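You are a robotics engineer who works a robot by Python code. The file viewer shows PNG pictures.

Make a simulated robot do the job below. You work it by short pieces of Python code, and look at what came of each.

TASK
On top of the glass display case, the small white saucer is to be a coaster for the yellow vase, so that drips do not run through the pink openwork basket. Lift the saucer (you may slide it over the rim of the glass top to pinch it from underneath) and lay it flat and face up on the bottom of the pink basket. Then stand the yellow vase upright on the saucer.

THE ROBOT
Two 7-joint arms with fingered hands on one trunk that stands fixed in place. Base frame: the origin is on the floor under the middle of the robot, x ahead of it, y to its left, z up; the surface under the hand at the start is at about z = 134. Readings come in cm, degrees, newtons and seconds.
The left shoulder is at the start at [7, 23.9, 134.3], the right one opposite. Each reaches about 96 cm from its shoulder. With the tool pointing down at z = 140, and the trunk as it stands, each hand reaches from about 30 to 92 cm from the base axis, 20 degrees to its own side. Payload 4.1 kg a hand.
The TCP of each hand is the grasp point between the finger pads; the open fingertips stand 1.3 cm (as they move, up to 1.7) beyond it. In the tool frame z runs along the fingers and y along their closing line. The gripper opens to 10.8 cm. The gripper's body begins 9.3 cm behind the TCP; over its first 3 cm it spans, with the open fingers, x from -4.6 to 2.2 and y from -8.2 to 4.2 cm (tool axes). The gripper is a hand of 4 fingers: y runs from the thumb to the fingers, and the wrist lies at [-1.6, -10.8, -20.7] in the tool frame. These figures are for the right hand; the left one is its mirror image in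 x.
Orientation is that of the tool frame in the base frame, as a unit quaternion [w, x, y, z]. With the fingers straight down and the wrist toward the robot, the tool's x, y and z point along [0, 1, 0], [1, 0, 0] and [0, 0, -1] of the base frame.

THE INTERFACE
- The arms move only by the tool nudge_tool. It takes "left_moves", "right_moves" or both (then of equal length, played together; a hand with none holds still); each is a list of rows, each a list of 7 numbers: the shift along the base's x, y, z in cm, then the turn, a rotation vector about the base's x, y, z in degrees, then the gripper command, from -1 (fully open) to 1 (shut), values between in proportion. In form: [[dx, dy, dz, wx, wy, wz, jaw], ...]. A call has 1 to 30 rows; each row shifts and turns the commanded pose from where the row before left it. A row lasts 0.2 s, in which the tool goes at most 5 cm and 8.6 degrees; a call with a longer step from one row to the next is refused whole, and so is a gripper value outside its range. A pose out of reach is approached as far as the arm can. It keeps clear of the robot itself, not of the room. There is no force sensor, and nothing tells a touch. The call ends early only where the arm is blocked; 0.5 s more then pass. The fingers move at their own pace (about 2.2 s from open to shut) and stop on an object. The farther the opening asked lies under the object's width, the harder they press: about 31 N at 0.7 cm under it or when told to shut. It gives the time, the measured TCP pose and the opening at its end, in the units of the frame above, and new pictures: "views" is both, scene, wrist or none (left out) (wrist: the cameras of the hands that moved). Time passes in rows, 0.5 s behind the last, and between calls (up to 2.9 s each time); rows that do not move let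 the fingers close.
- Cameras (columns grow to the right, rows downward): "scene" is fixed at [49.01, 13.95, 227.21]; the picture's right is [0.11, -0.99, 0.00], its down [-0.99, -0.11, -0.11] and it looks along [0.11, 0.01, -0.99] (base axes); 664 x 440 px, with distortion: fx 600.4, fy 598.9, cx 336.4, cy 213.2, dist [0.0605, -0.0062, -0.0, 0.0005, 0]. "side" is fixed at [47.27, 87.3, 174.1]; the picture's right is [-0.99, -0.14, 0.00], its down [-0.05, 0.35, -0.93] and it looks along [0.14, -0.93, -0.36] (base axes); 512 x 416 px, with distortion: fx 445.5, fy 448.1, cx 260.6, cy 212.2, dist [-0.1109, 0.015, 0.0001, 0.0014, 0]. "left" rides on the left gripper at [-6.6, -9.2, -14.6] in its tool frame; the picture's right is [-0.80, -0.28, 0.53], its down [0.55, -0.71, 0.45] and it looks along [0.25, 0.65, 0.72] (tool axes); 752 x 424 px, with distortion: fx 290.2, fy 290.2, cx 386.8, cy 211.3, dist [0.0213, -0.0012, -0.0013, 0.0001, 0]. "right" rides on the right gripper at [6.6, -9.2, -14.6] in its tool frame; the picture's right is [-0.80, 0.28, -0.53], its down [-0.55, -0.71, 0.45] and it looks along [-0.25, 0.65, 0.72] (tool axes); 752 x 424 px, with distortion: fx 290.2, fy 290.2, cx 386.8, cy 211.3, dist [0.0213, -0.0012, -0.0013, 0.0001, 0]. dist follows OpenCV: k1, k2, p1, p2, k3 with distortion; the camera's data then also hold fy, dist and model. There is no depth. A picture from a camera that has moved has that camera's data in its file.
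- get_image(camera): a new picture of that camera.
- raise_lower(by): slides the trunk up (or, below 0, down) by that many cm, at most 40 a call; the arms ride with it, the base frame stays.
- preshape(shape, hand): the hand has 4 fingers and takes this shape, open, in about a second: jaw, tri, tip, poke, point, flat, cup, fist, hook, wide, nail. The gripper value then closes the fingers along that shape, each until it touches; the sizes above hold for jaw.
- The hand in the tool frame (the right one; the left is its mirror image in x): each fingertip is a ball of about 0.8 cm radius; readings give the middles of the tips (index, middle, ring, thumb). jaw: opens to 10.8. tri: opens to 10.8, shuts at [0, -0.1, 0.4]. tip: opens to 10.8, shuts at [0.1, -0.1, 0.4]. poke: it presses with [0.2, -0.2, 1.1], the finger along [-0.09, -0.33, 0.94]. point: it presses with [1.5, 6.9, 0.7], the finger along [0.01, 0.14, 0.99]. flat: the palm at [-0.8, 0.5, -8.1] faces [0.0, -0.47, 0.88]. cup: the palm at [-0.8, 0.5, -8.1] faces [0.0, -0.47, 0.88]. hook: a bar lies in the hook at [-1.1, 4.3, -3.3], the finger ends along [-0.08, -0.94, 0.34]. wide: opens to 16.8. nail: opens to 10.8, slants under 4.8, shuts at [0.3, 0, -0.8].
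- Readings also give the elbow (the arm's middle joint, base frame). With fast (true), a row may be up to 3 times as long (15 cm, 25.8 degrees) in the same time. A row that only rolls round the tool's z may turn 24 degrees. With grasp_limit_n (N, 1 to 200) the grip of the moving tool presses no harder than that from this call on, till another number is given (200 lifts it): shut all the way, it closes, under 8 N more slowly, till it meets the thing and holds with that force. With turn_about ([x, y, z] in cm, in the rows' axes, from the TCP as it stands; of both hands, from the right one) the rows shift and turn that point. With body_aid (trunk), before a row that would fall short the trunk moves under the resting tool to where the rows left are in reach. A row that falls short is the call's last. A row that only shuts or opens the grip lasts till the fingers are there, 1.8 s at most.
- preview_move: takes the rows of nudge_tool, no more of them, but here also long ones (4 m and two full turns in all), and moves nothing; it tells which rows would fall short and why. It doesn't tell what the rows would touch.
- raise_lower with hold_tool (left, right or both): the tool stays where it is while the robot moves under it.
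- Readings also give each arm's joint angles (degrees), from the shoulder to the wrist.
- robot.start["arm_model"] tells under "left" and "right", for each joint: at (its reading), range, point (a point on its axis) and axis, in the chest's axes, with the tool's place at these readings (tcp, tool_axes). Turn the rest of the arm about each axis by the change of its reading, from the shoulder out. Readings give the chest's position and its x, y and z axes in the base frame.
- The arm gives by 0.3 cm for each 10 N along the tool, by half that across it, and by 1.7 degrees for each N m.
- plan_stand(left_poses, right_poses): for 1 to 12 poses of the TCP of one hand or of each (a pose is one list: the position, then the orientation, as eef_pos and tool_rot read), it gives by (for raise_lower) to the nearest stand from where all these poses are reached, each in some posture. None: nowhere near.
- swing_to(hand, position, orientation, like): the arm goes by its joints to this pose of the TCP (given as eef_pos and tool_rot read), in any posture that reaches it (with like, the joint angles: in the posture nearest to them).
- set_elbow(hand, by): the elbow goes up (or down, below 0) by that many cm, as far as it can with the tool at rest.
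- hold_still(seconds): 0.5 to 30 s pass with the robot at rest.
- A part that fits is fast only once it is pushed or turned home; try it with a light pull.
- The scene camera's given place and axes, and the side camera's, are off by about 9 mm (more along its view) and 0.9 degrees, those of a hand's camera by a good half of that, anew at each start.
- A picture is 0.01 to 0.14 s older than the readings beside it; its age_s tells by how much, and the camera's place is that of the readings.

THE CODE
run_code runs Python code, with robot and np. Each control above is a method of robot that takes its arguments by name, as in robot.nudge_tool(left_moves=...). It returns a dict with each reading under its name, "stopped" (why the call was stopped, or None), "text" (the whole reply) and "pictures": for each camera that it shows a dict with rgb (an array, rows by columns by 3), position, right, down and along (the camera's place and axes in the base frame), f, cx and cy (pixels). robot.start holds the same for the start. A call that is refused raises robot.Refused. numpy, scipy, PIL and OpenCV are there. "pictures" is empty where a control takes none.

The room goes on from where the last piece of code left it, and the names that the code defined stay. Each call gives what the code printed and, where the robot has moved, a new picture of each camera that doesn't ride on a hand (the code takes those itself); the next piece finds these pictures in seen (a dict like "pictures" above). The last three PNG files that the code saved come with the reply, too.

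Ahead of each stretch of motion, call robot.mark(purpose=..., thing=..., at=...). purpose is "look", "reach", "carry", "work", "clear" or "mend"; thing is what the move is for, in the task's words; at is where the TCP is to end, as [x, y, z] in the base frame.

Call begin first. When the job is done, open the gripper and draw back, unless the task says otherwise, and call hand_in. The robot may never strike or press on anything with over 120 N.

Request:
begin()

```text
The code runs in /workdir/runs/start0.
t: 0.0
left_eef_pos: [45.16, 35.08, 163.2]
left_tool_rot: [0.001, 0.706, 0.708, 0.0]
left_opening: 10.76
left_shape: jaw
left_fingertips: [[-0.83, 6.08, 0.41], [1.05, 6.1, 0.43], [2.81, 6.16, 0.02], [0.65, -6.14, 0.16]]
left_joint angles: [1.7, 137.1, 46.5, 93.6, 126.3, -88.1, 35.5]
left_elbow: [8.81, 48.4, 163.98]
right_eef_pos: [67.04, -7.6, 159.3]
right_tool_rot: [-0.001, 0.706, 0.708, -0.001]
right_opening: 10.75
right_shape: jaw
right_fingertips: [[0.94, 6.06, 0.37], [-0.99, 6.21, 0.42], [-2.78, 6.16, 0.05], [-0.76, -6.1, 0.16]]
right_joint angles: [117.9, 43.0, -58.3, 75.4, 83.0, -103.4, 57.1]
right_elbow: [39.73, -31.32, 159.09]
trunk travel left (down, up): [-85.0, 9.0]
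chest position: [0.47, 0.1, 134.46]
chest axes: [[1.0, 0.0004, -0.0033], [-0.0004, 1.0, -0.0011], [0.0033, 0.0011, 1.0]]
at 0 s; pictures: scene, side
```

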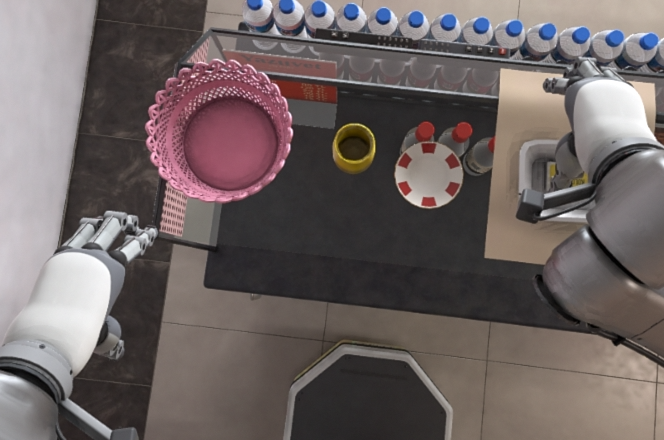

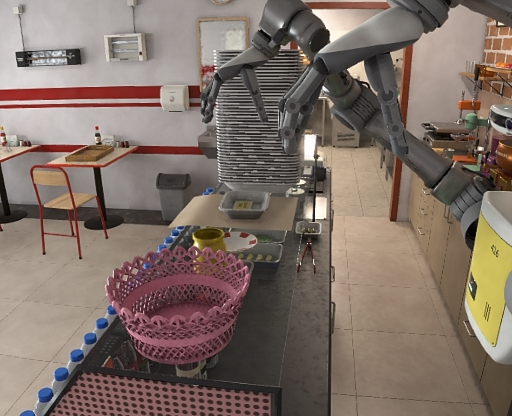

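```python
from PIL import Image
import cv2, json
print(robot.start.keys())
P=robot.start['pictures']
for k,v in P.items():
    print(k,{a:b for a,b in v.items() if a!='rgb'})
def save(a,name,scale=1,box=None):
    im=Image.fromarray(a)
    if box: im=im.crop(box)
    im=im.resize((int(im.width*scale),int(im.height*scale)),Image.LANCZOS)
    im.save(name)
save(P['scene']['rgb'],'a.png',3,(130,10,560,300))
L=robot.get_image(camera='left'); R=robot.get_image(camera='right')
print(L.keys())
L0=L['pictures']['left'];R0=R['pictures']['right']
print({a:b for a,b in L0.items() if a!='rgb'})
save(L0['rgb'],'l.png',1.6);save(R0['rgb'],'r.png',1.6)
print(robot.start['arm_model'])
```

```text
dict_keys(['stopped', 'text', 't', 'left_eef_pos', 'left_tool_rot', 'left_opening', 'left_shape', 'left_fingertips', 'left_joint angles', 'left_elbow', 'right_eef_pos', 'right_tool_rot', 'right_opening', 'right_shape', 'right_fingertips', 'right_joint angles', 'right_elbow', 'trunk travel left (down, up)', 'chest position', 'chest axes', 'pictures', 'arm_model'])
scene {'position': array([ 49.01,  13.95, 227.21]), 'right': array([ 0.1104, -0.9939,  0.    ]), 'down': array([-0.9881, -0.1097, -0.1082]), 'along': array([ 0.1076,  0.0119, -0.9941]), 'f': 600.4, 'cx': 336.4, 'cy': 213.2, 'fy': 598.9, 'dist': array([ 0.0605, -0.0062, -0.    ,  0.0005,  0.    ]), 'model': 'radial', 'age_s': 0.076}
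right {'position': array([ 57.74,  -0.97, 173.97]), 'right': array([ 0.2853, -0.7974,  0.5316]), 'down': array([-0.7065, -0.5498, -0.4457]), 'along': array([ 0.6477, -0.2484, -0.7203]), 'f': 290.2, 'cx': 386.8, 'cy': 211.3, 'fy': 290.2, 'dist': array([ 0.0213, -0.0012, -0.0013,  0.0001,  0.    ]), 'model': 'radial', 'age_s': 0.022}
left {'position': array([ 36.1 ,  28.39, 177.85]), 'right': array([-0.2826, -0.7988, -0.5311]), 'down': array([-0.7066,  0.5478, -0.4479]), 'along': array([ 0.6487,  0.2487, -0.7193]), 'f': 290.2, 'cx': 386.8, 'cy': 211.3, 'fy': 290.2, 'dist': array([ 0.0213, -0.0012, -0.0013,  0.0001,  0.    ]), 'model': 'radial', 'age_s': 0.017}
side {'position': array([ 47.27,  87.3 , 174.1 ]), 'right': array([-0.9895, -0.1446,  0.    ]), 'down': array([-0.0513,  0.3514, -0.9348]), 'along': array([ 0.1351, -0.925 , -0.3551]), 'f': 445.5, 'cx': 260.6, 'cy': 212.2, 'fy': 448.1, 'dist': array([-1.109e-01,  1.500e-02,  1.000e-04,  1.400e-03,  0.000e+00]), 'model': 'radial', 'age_s': 0.112}
dict_keys(['stopped', 'text', 'taken', 'pictures'])
{'position': array([ 36.1 ,  28.39, 177.85]), 'right': array([-0.2826, -0.7988, -0.5311]), 'down': array([-0.7066,  0.5478, -0.4479]), 'along': array([ 0.6487,  0.2487, -0.7193]), 'f': 290.2, 'cx': 386.8, 'cy': 211.3, 'fy': 290.2, 'dist': array([ 0.0213, -0.0012, -0.0013,  0.0001,  0.    ]), 'model': 'radial', 'age_s': 0.017}
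{'left': {'at': [1.66, 137.1, 46.46, 93.64, 126.25, -88.05, 35.46], 'range': [[-66.0, 170.0], [-23.0, 147.0], [-147.0, 147.0], [2.0, 144.0], [-164.0, 164.0], [-115.0, 115.0], [-172.0, 172.0]], 'point': [[6.56, 16.42, 0.07], [6.62, 23.78, 0.08], [6.42, 31.59, 8.5], [8.08, 48.12, 29.76], [15.22, 44.04, 37.1], [33.22, 36.34, 49.87], [36.56, 36.35, 45.5]], 'axis': [[0.001, -0.955, -0.2965], [0.9995, -0.0086, 0.031], [0.0169, -0.6801, -0.733], [0.7434, 0.4988, -0.4456], [-0.6684, 0.5794, -0.4665], [-0.4602, -0.8148, -0.3526], [-0.6067, -0.0013, 0.7949]], 'slides': [False, False, False, False, False, False, False], 'tcp': [44.18, 34.75, 29.24], 'tool_axes': [[-0.0012, 1.0, 0.0007], [1.0, 0.0012, 0.0062], [0.0062, 0.0008, -1.0]]}, 'right': {'at': [117.87, 43.01, -58.35, 75.39, 82.99, -103.44, 57.13], 'range': [[-66.0, 170.0], [-23.0, 147.0], [-147.0, 147.0], [2.0, 144.0], [-164.0, 164.0], [-115.0, 115.0], [-172.0, 172.0]], 'point': [[6.56, -16.71, 0.03], [8.47, -23.13, 3.08], [17.59, -26.49, 9.2], [39.13, -31.42, 24.7], [44.43, -24.42, 31.36], [55.05, -9.63, 46.02], [58.38, -9.62, 41.64]], 'axis': [[-0.001, -0.9557, 0.2945], [0.4702, -0.2603, -0.8433], [0.794, -0.2923, 0.533], [-0.6024, -0.2613, 0.7542], [0.2788, 0.8165, 0.5056], [0.6688, -0.5429, 0.5079], [0.6055, 0.0014, -0.7958]], 'slides': [False, False, False, False, False, False, False], 'tcp': [65.97, -7.97, 25.38], 'tool_axes': [[-0.0006, 1.0, 0.0013], [1.0, 0.0006, 0.0047], [0.0047, 0.0013, -1.0]]}}
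at 0 s; pictures: a.png, l.png, r.png
```

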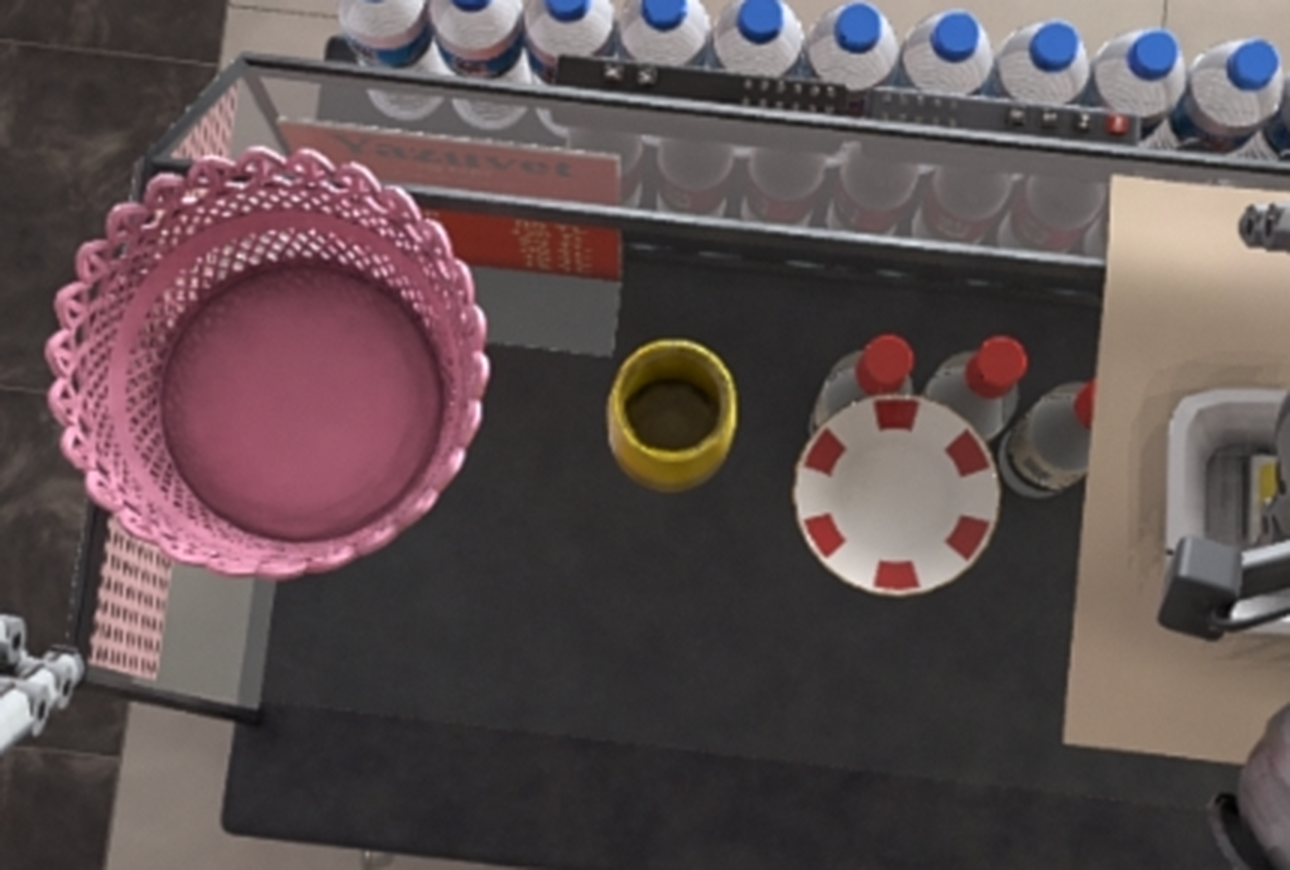

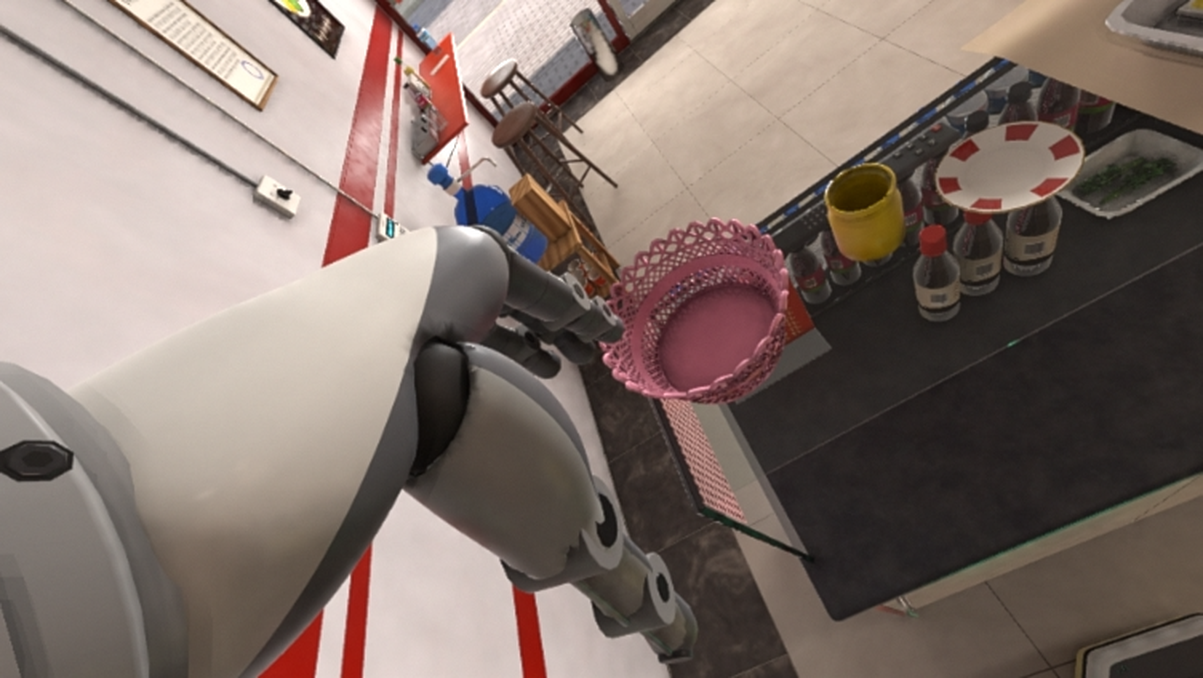

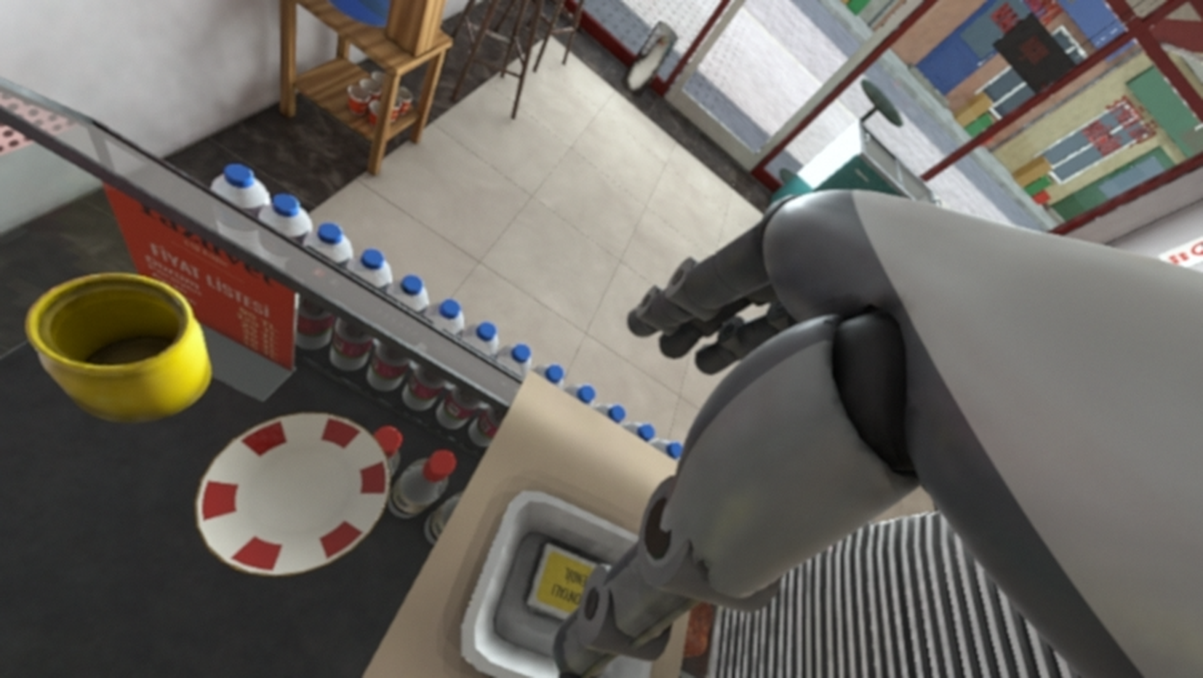

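```python
from scipy.spatial.transform import Rotation as Rot
from scipy.optimize import least_squares
S0=P['scene'];D0=P['side']
def Kd(c):
    return np.array([[c['f'],0,c['cx']],[0,c.get('fy',c['f']),c['cy']],[0,0,1.]]),np.array(c['dist'],float)
def Rm(c): return np.array([c['right'],c['down'],c['along']],float)
def proj(c,p):
    p=np.atleast_2d(np.array(p,float)); K,d=Kd(c)
    q=(p-c['position'])@Rm(c).T
    uv,_=cv2.projectPoints(q,np.zeros(3),np.zeros(3),K,d)
    return uv[:,0]
def ray(c,uv):
    K,d=Kd(c)
    n=cv2.undistortPoints(np.array(uv,float).reshape(-1,1,2),K,d)[:,0]
    r=np.c_[n,np.ones(len(n))]@Rm(c)
    return r/np.linalg.norm(r,axis=1)[:,None]
def onz(c,uv,z):
    r=ray(c,uv);t=(z-c['position'][2])/r[:,2]
    return c['position']+r*t[:,None]
def tri(obs):
    A=np.zeros((3,3));b=np.zeros(3)
    for c,uv in obs:
        r=ray(c,uv)[0];M=np.eye(3)-np.outer(r,r);A+=M;b+=M@c['position']
    p=np.linalg.solve(A,b)
    return p,[np.round(proj(c,p)[0]-uv,1) for c,uv in obs]
from PIL import ImageDraw
def zoom(c,box,s,name,pts=None,step=10):
    im=Image.fromarray(c['rgb']).crop(box); im=im.resize((im.width*s,im.height*s),Image.BICUBIC)
    d=ImageDraw.Draw(im)
    for x in range((box[0]//step+1)*step,box[2],step):
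        d.line([((x-box[0]+.5)*s,0),((x-box[0]+.5)*s,8)],fill=(0,255,255)); 
        if x%(2*step)==0: d.text(((x-box[0])*s-5,9),str(x),fill=(0,255,255))
    for y in range((box[1]//step+1)*step,box[3],step):
        d.line([(0,(y-box[1]+.5)*s),(8,(y-box[1]+.5)*s)],fill=(0,255,255)); 
        if y%(2*step)==0: d.text((10,(y-box[1])*s-3),str(y),fill=(0,255,255))
    if pts is not None:
        for u,v in proj(c,pts):
            x=(u-box[0]+.5)*s;y=(v-box[1]+.5)*s
            d.ellipse([x-1.5,y-1.5,x+1.5,y+1.5],fill=(0,255,0))
    im.save(name)
zoom(D0,(90,170,350,416),5,'a.png')
zoom(L0,(480,20,752,260),5,'l.png')
zoom(R0,(0,130,340,424),4,'r.png')
```

```text
at 0 s; pictures: a.png, l.png, r.png
```

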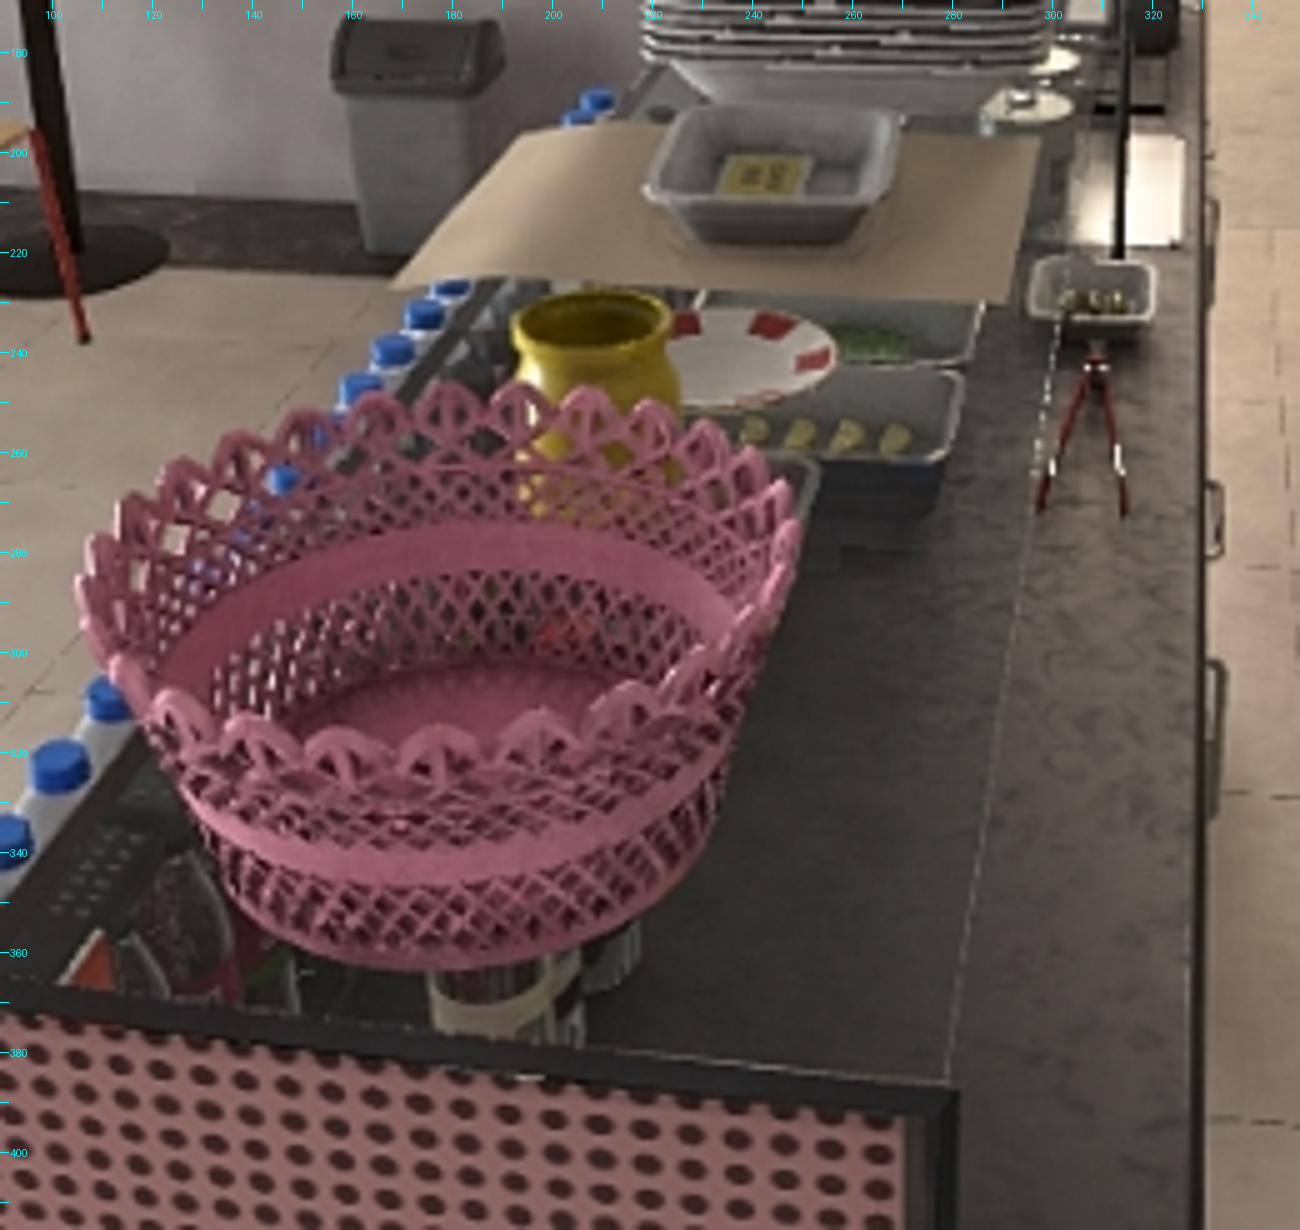

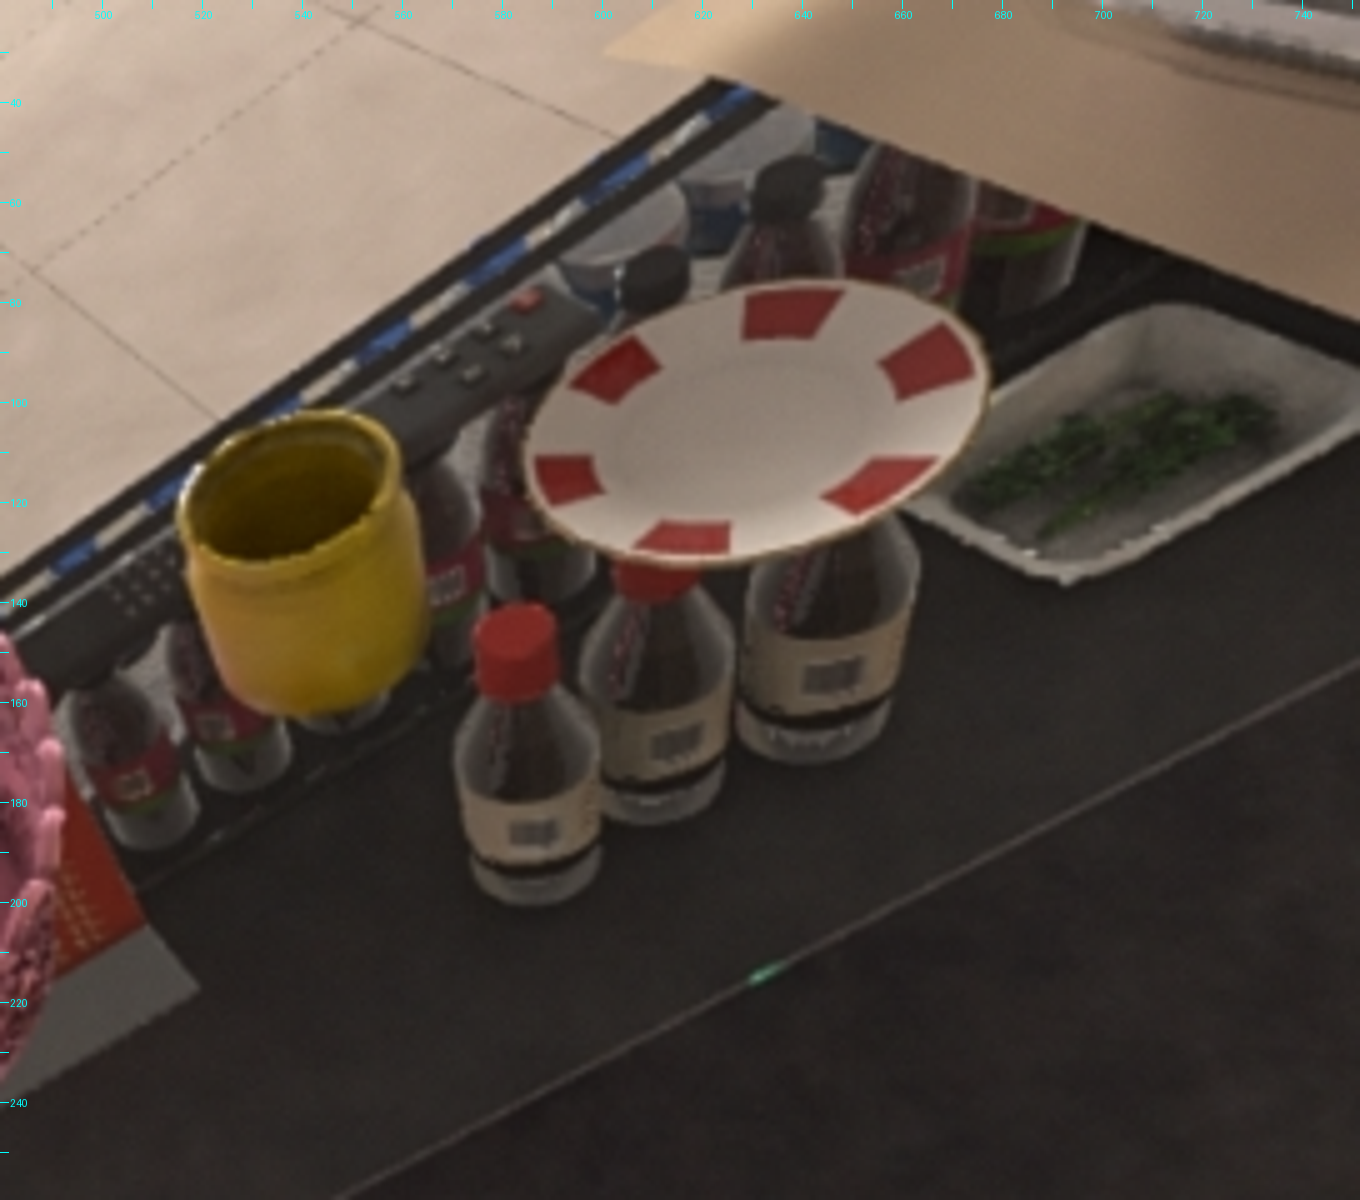

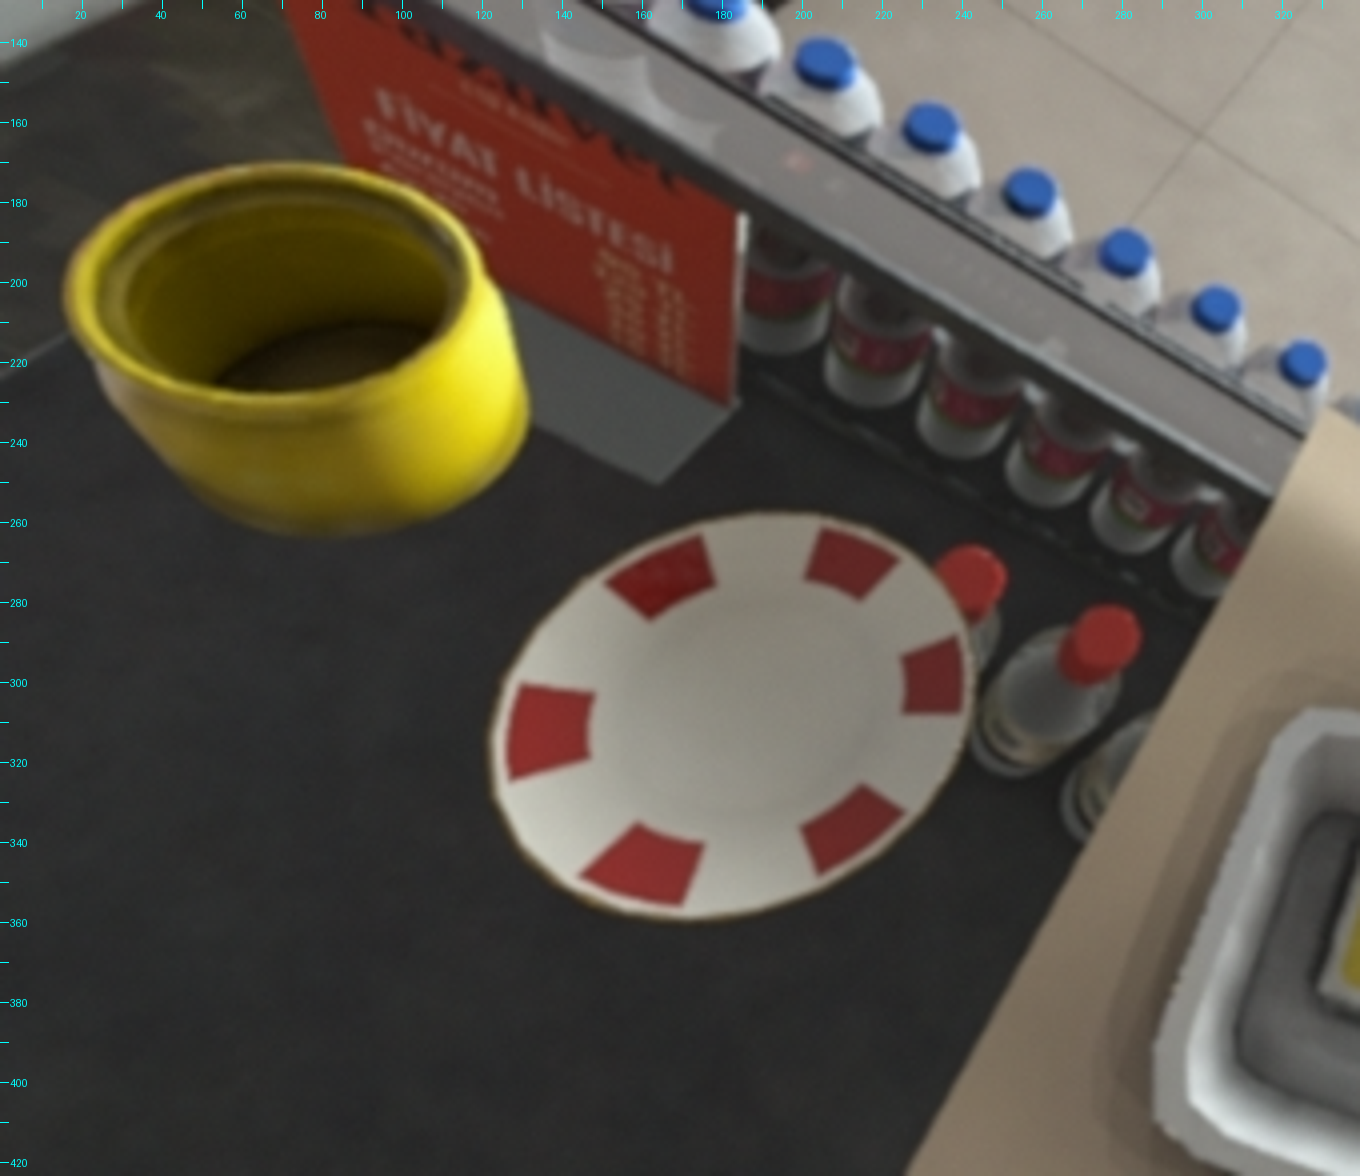

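```python
def zp(box,s,pts): return np.array([[box[0]+x/s-.5,box[1]+y/s-.5] for x,y in pts])
bL=(480,20);bR=(0,130);bD=(90,170);bS=(130,10)
sau={'L':(L0,zp(bL,5,[(525,455),(545,395),(600,340),(700,295),(810,278),(900,290),(965,330),(991,385),(965,455),(890,515),(790,553),(690,565),(600,550),(545,512)])),
'R':(R0,zp(bR,4,[(488,745),(510,660),(590,575),(690,525),(780,511),(870,527),(940,580),(976,680),(950,775),(880,850),(790,902),(690,922),(590,903),(520,845)])),
'S':(S0,zp(bS,3,[(793,493),(823,422),(897,394),(968,421),(1000,494),(970,567),(897,597),(823,567)])),
'D':(D0,zp(bD,5,[(837,356),(810,322),(730,308),(810,387),(720,408)]))}
def circ(p,n=360):
    a=np.linspace(0,2*np.pi,n,endpoint=False)
    return np.c_[p[0]+p[3]*np.cos(a),p[1]+p[3]*np.sin(a),np.full(n,p[2])]
def cres(p,obs):
    out=[]
    for c,uv in obs:
        q=onz(c,uv,p[2]); dist=np.linalg.norm(q-c['position'],axis=1)
        d=q[:,:2]-p[:2]; near=np.c_[p[:2]+d/np.linalg.norm(d,axis=1)[:,None]*p[3],np.full(len(d),p[2])]
        t=near+np.c_[-d[:,1],d[:,0],0*d[:,0]]*.01
        a=proj(c,near);b=proj(c,t);tt=(b-a);tt/=np.linalg.norm(tt,axis=1)[:,None]
        e=uv-a
        out+=list(e[:,0]*tt[:,1]-e[:,1]*tt[:,0])
    return np.array(out)
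def fit(obs,p0):
    r=least_squares(cres,p0,args=(obs,));return np.round(r.x,2),round(float(np.sqrt(np.mean(r.fun**2))),2)
for ks in ['LR','LS','RS','LRS','LRSD']:
    print(ks,fit([sau[k] for k in ks],[65,0,135,5]))
vas={'L':(L0,zp(bL,5,[(178,515),(200,460),(260,418),(320,408),(380,428),(402,475),(375,525),(310,562),(245,570),(195,550)])),
'R':(R0,zp(bR,4,[(64,295),(100,225),(190,178),(290,161),(390,180),(460,230),(484,290),(440,360),(350,405),(250,418),(160,400),(90,355)])),
'S':(S0,zp(bS,3,[(611,401),(630,358),(675,339),(718,358),(736,401),(717,445),(673,463),(629,445)])),
'D':(D0,zp(bD,5,[(511,323),(540,298),(592,288),(645,296),(672,320),(645,347),(592,357),(540,349)]))}
for ks in ['LR','LS','RS','LRS','LRSD']:
    print(ks,fit([vas[k] for k in ks],[65,10,140,3]))
zoom(S0,(135,45,310,260),6,'a.png')
zoom(L0,(360,120,540,400),4,'l.png')
zoom(S0,(320,110,480,220),8,'r.png')
```

```text
LR (array([ 64.99,   2.68, 135.61,   5.21]), 0.81)
LS (array([ 66.86,   1.15, 132.99,   5.45]), 0.76)
RS (array([ 64.71,   2.31, 138.54,   4.99]), 4.08)
LRS (array([ 65.25,   2.52, 135.45,   5.32]), 3.69)
LRSD (array([ 65.3 ,   2.51, 135.27,   5.34]), 3.54)
LR (array([ 66.92,  14.37, 142.33,   2.94]), 0.83)
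LS (array([ 69.07,  13.41, 139.76,   3.1 ]), 0.87)
RS (array([ 66.89,  13.88, 143.38,   2.94]), 4.96)
LRS (array([ 67.11,  14.28, 142.38,   3.01]), 4.35)
LRSD (array([ 67.27,  14.45, 141.9 ,   3.07]), 4.17)
at 0 s; pictures: a.png, l.png, r.png
```

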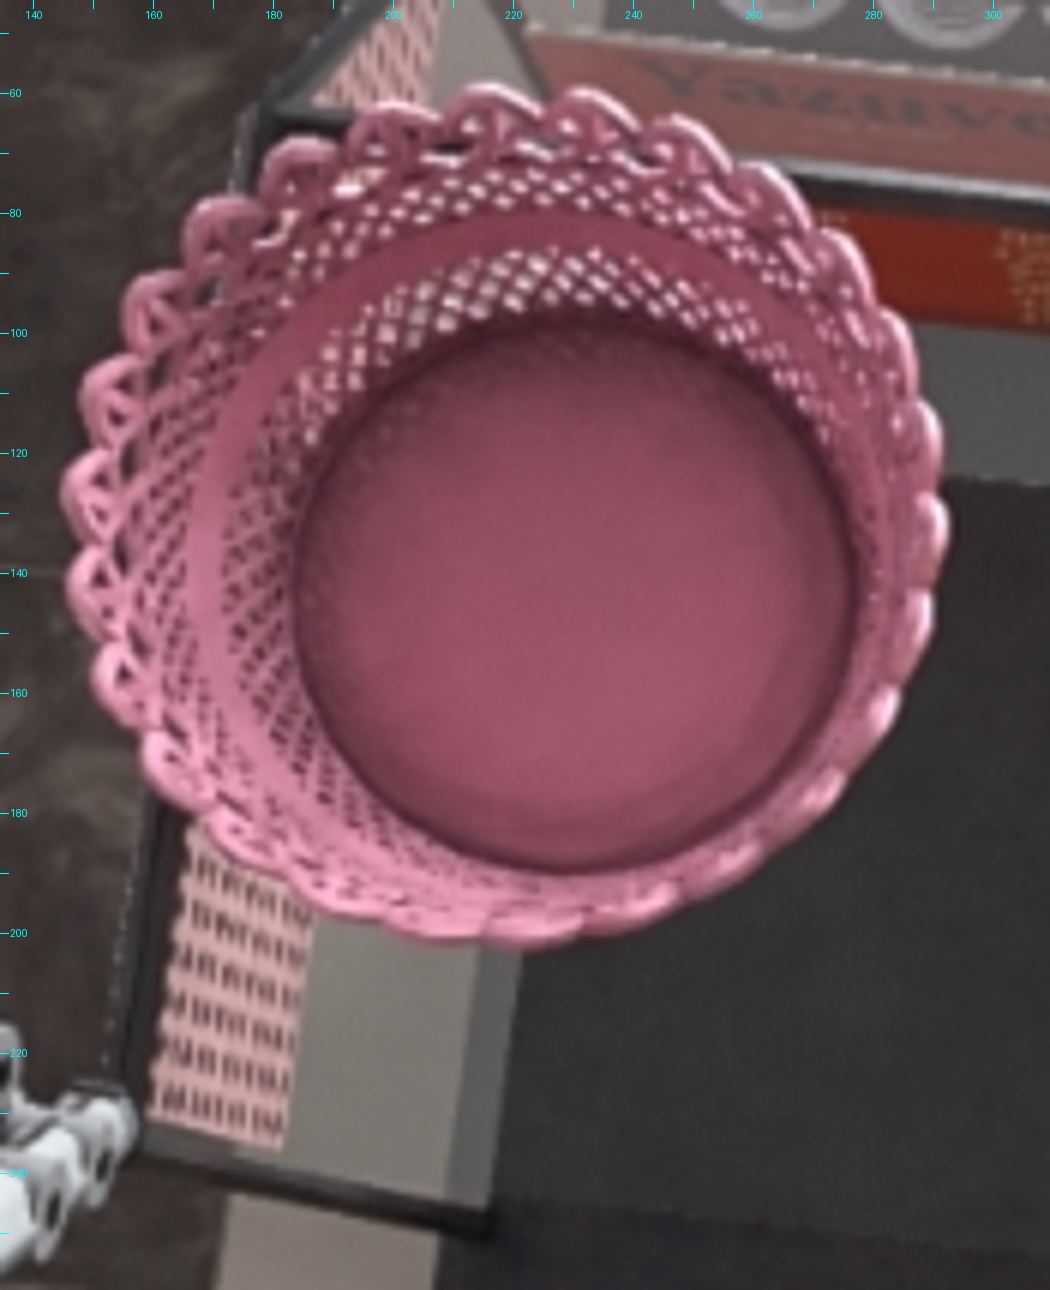

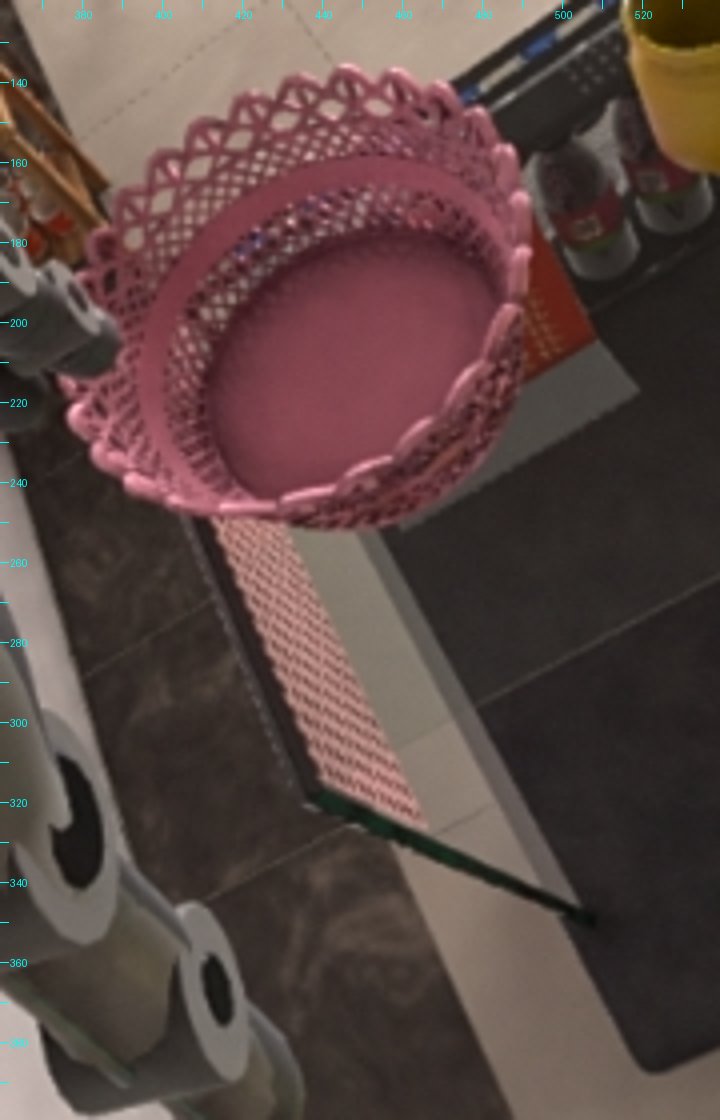

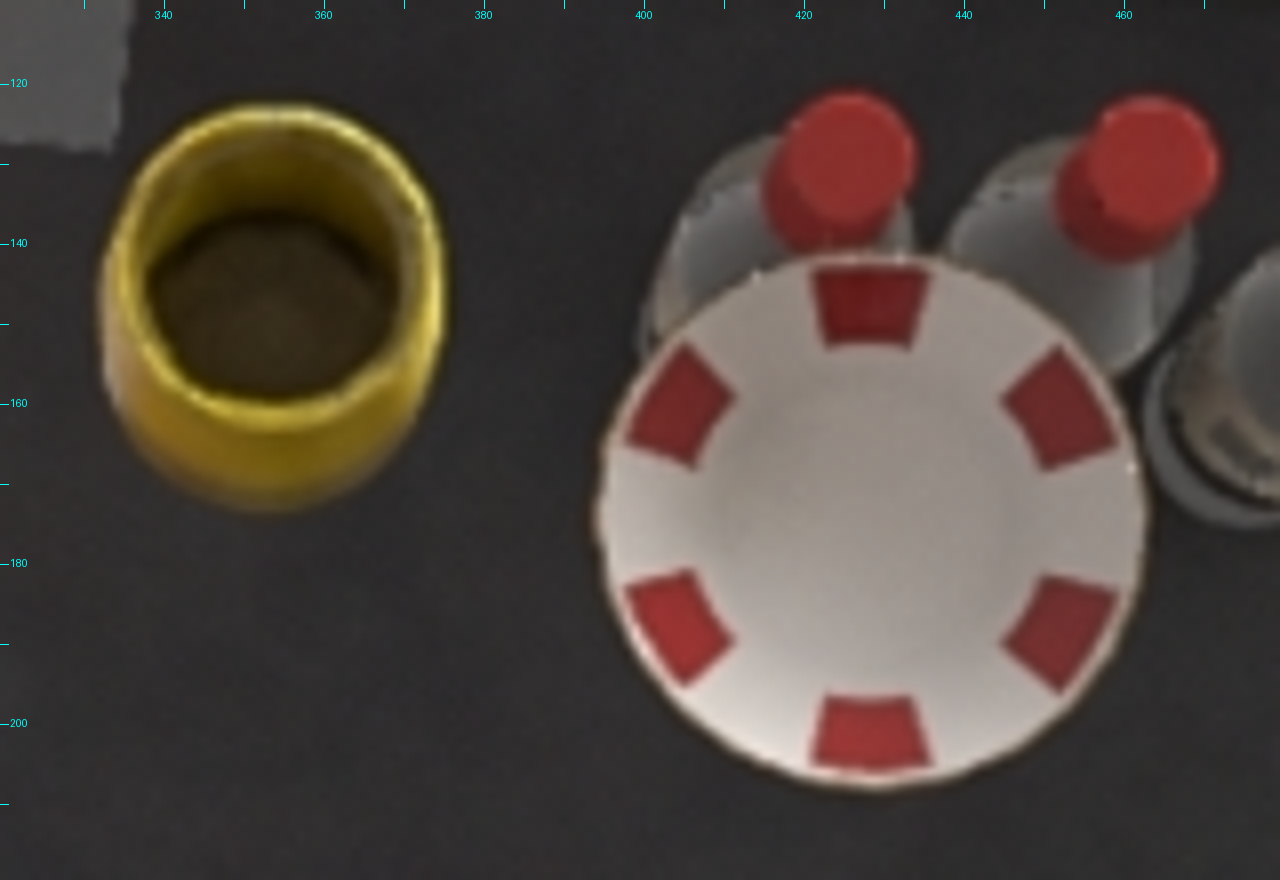

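```python
zoom(D0,(180,0,440,200),5,'a.png')
zoom(S0,(470,40,664,290),5,'l.png')
zoom(R0,(340,100,560,424),4,'r.png')
```

```text
at 0 s; pictures: a.png, l.png, r.png
```

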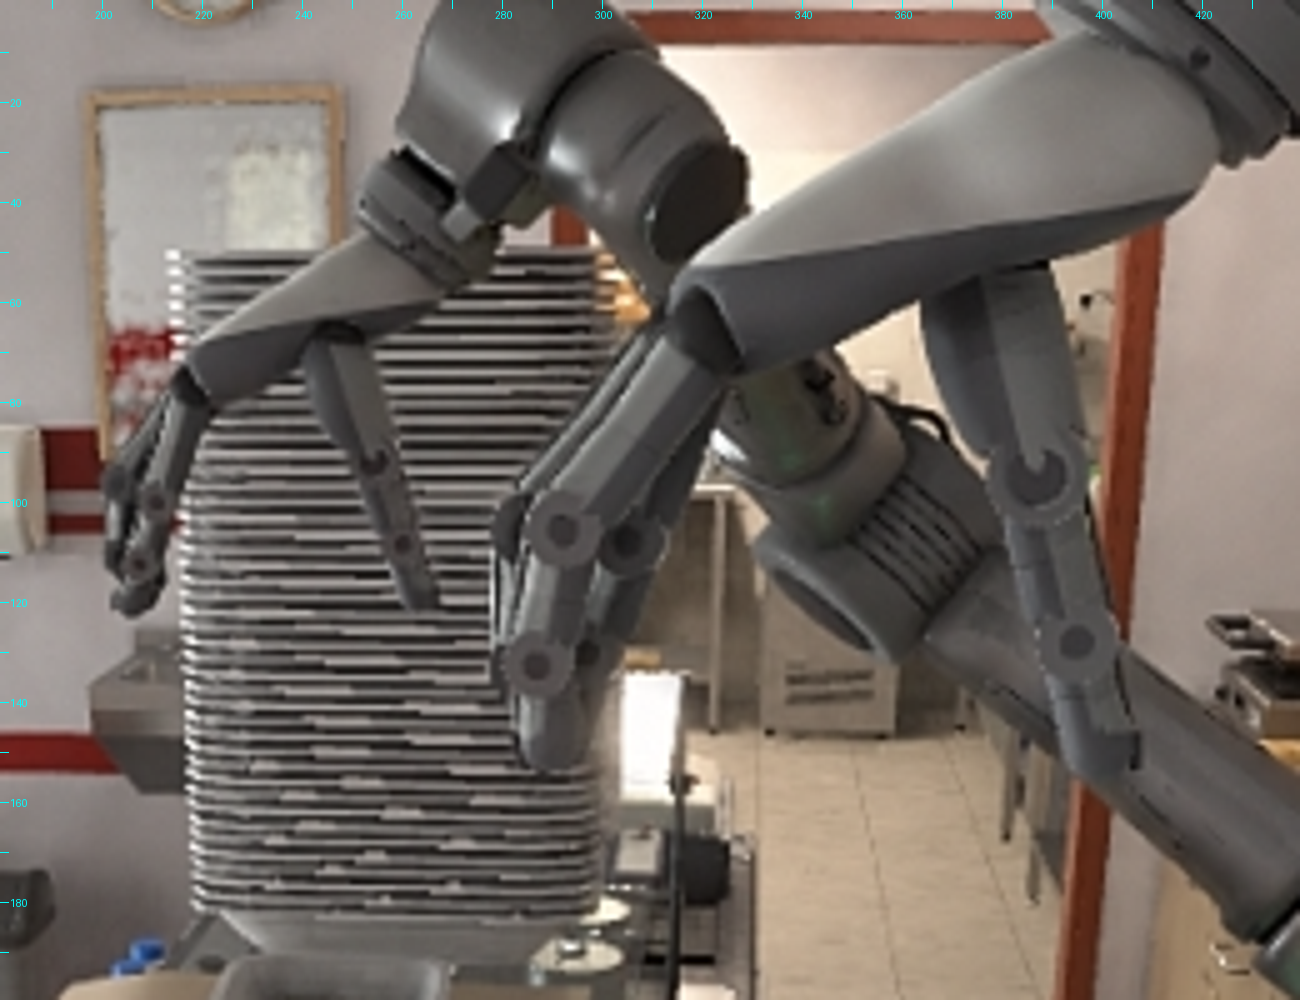

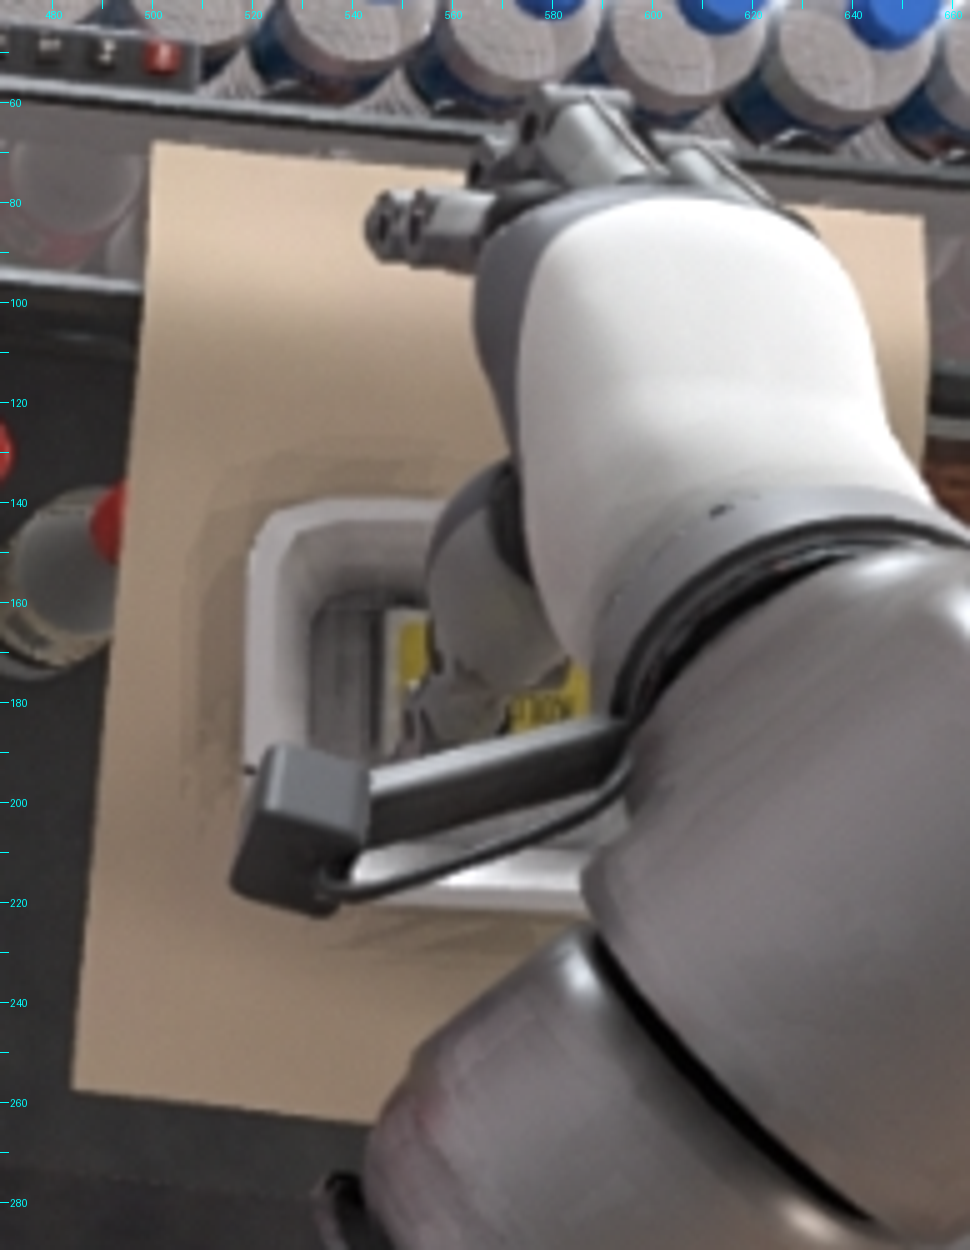

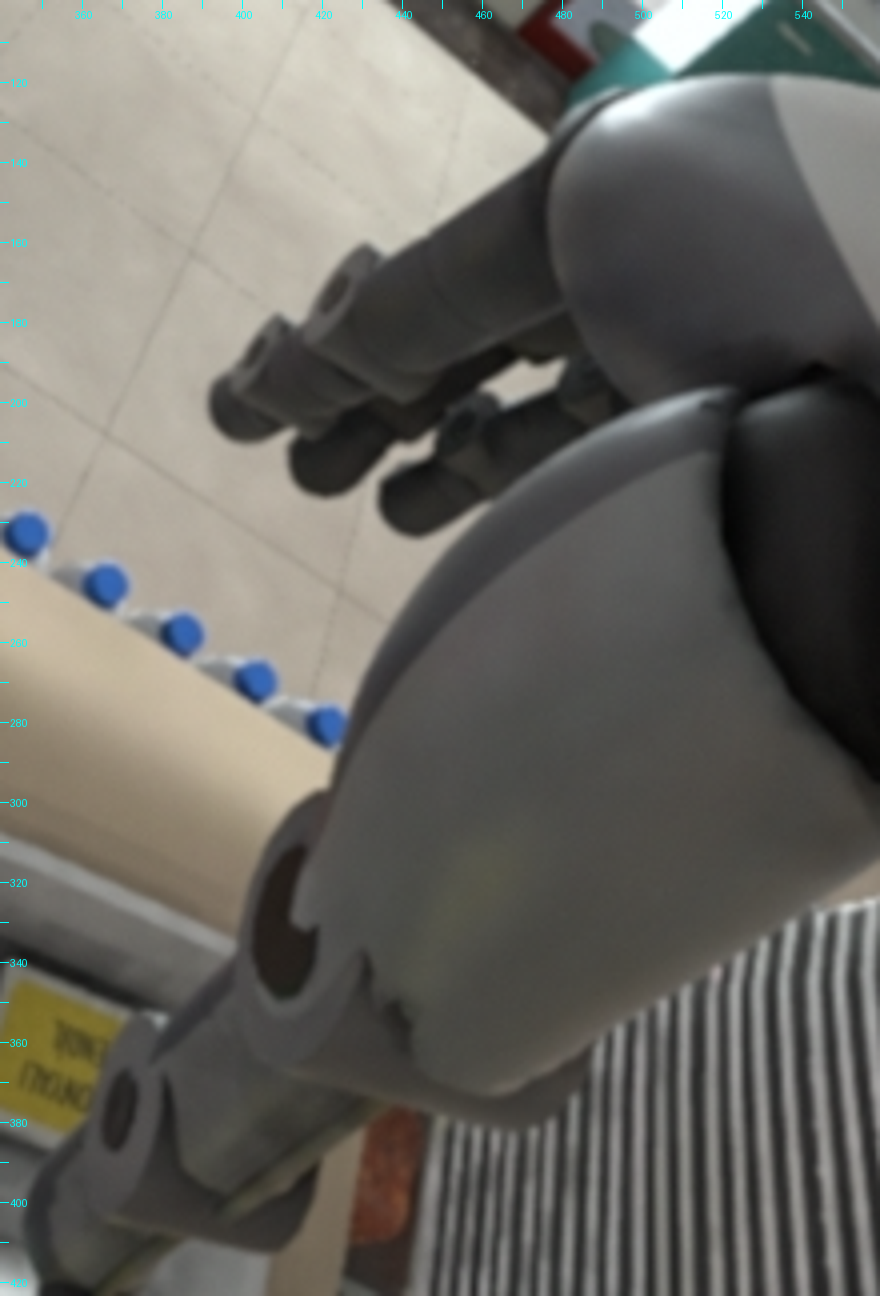

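```python
st=dict(robot.start)
def qR(q): return Rot.from_quat([q[1],q[2],q[3],q[0]])
R_DOWN=Rot.from_matrix(np.array([[0,1,0],[1,0,0],[0,0,-1.]]).T)
def Ry(yaw,pitch=0): return Rot.from_euler('z',yaw,degrees=True)*Rot.from_euler('y',pitch,degrees=True)*R_DOWN
def longrows(poses,jaw=-1):
    p=np.array(st['left_eef_pos']);r=qR(st['left_tool_rot']);rows=[]
    for pp,rr in poses:
        rows.append(list(np.array(pp)-p)+list((rr*r.inv()).as_rotvec(degrees=True))+[jaw]);p=np.array(pp);r=rr
    return [[float(x) for x in a] for a in rows]
for yaw in (-35,):
    r=Ry(yaw)
    o=robot.preview_move(left_moves=longrows([([65,2.7,143],r),([65,2.7,135.3],r),([65,2.7,147],r),([68,31,147],r),([68,31,135.5],r),([68,31,148],r),([67,14.4,148],r),([67,14.4,139.5],r),([67,14.4,151],r),([68,31,151],r),([68,31,140],r)]))
    print(o['text'])
b1=(135,45)
bas={'S':(S0,zp(b1,6,[(293,590),(335,440),(440,345),(570,314),(700,345),(810,440),(858,590),(825,735),(715,838),(570,875),(430,840),(328,730)])),
'L':(L0,zp((360,120),4,[(205,395),(222,330),(280,265),(370,232),(440,238),(490,275),(215,455),(250,495)]))}
print(fit([bas['S'],bas['L']],[68,31,134,7]))
print(onz(S0,bas['S'][1],134.3).round(1))
print(onz(L0,bas['L'][1],134.3).round(1))
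```

```text
left hand would fall short: row 1, 2, 3, 4, 6, 7, 8, 9, 10, 11 (row 1: joint 2 at its end (1 is at the shoulder); short by 17.6 cm and 15.0 degrees; another posture of the arm reaches the last pose; with body_aid the robot looks for a place from which the rows are in reach)
left fingertips at the last pose, as now bent (base frame): [[72.4, 26.6, 139.6], [73.5, 28.2, 139.6], [74.6, 29.6, 140.0], [63.3, 34.9, 139.9]]
(array([ 68.6 ,  33.18, 132.46,   7.6 ]), 0.57)
[[ 67.5  40.2 134.3]
 [ 71.6  39.6 134.3]
 [ 74.4  37.2 134.3]
 [ 75.7  33.9 134.3]
 [ 75.2  30.4 134.3]
 [ 73.   27.3 134.3]
 [ 69.1  25.5 134.3]
 [ 65.2  25.9 134.3]
 [ 62.2  28.4 134.3]
 [ 60.8  32.  134.3]
 [ 61.3  35.8 134.3]
 [ 63.9  38.8 134.3]]
[[ 70.3  39.4 134.3]
 [ 73.2  37.2 134.3]
 [ 74.6  33.2 134.3]
 [ 73.1  28.7 134.3]
 [ 70.4  26.3 134.3]
 [ 67.2  25.5 134.3]
 [ 67.   40.2 134.3]
 [ 64.2  39.5 134.3]]
at 0 s; pictures: scene, side
```

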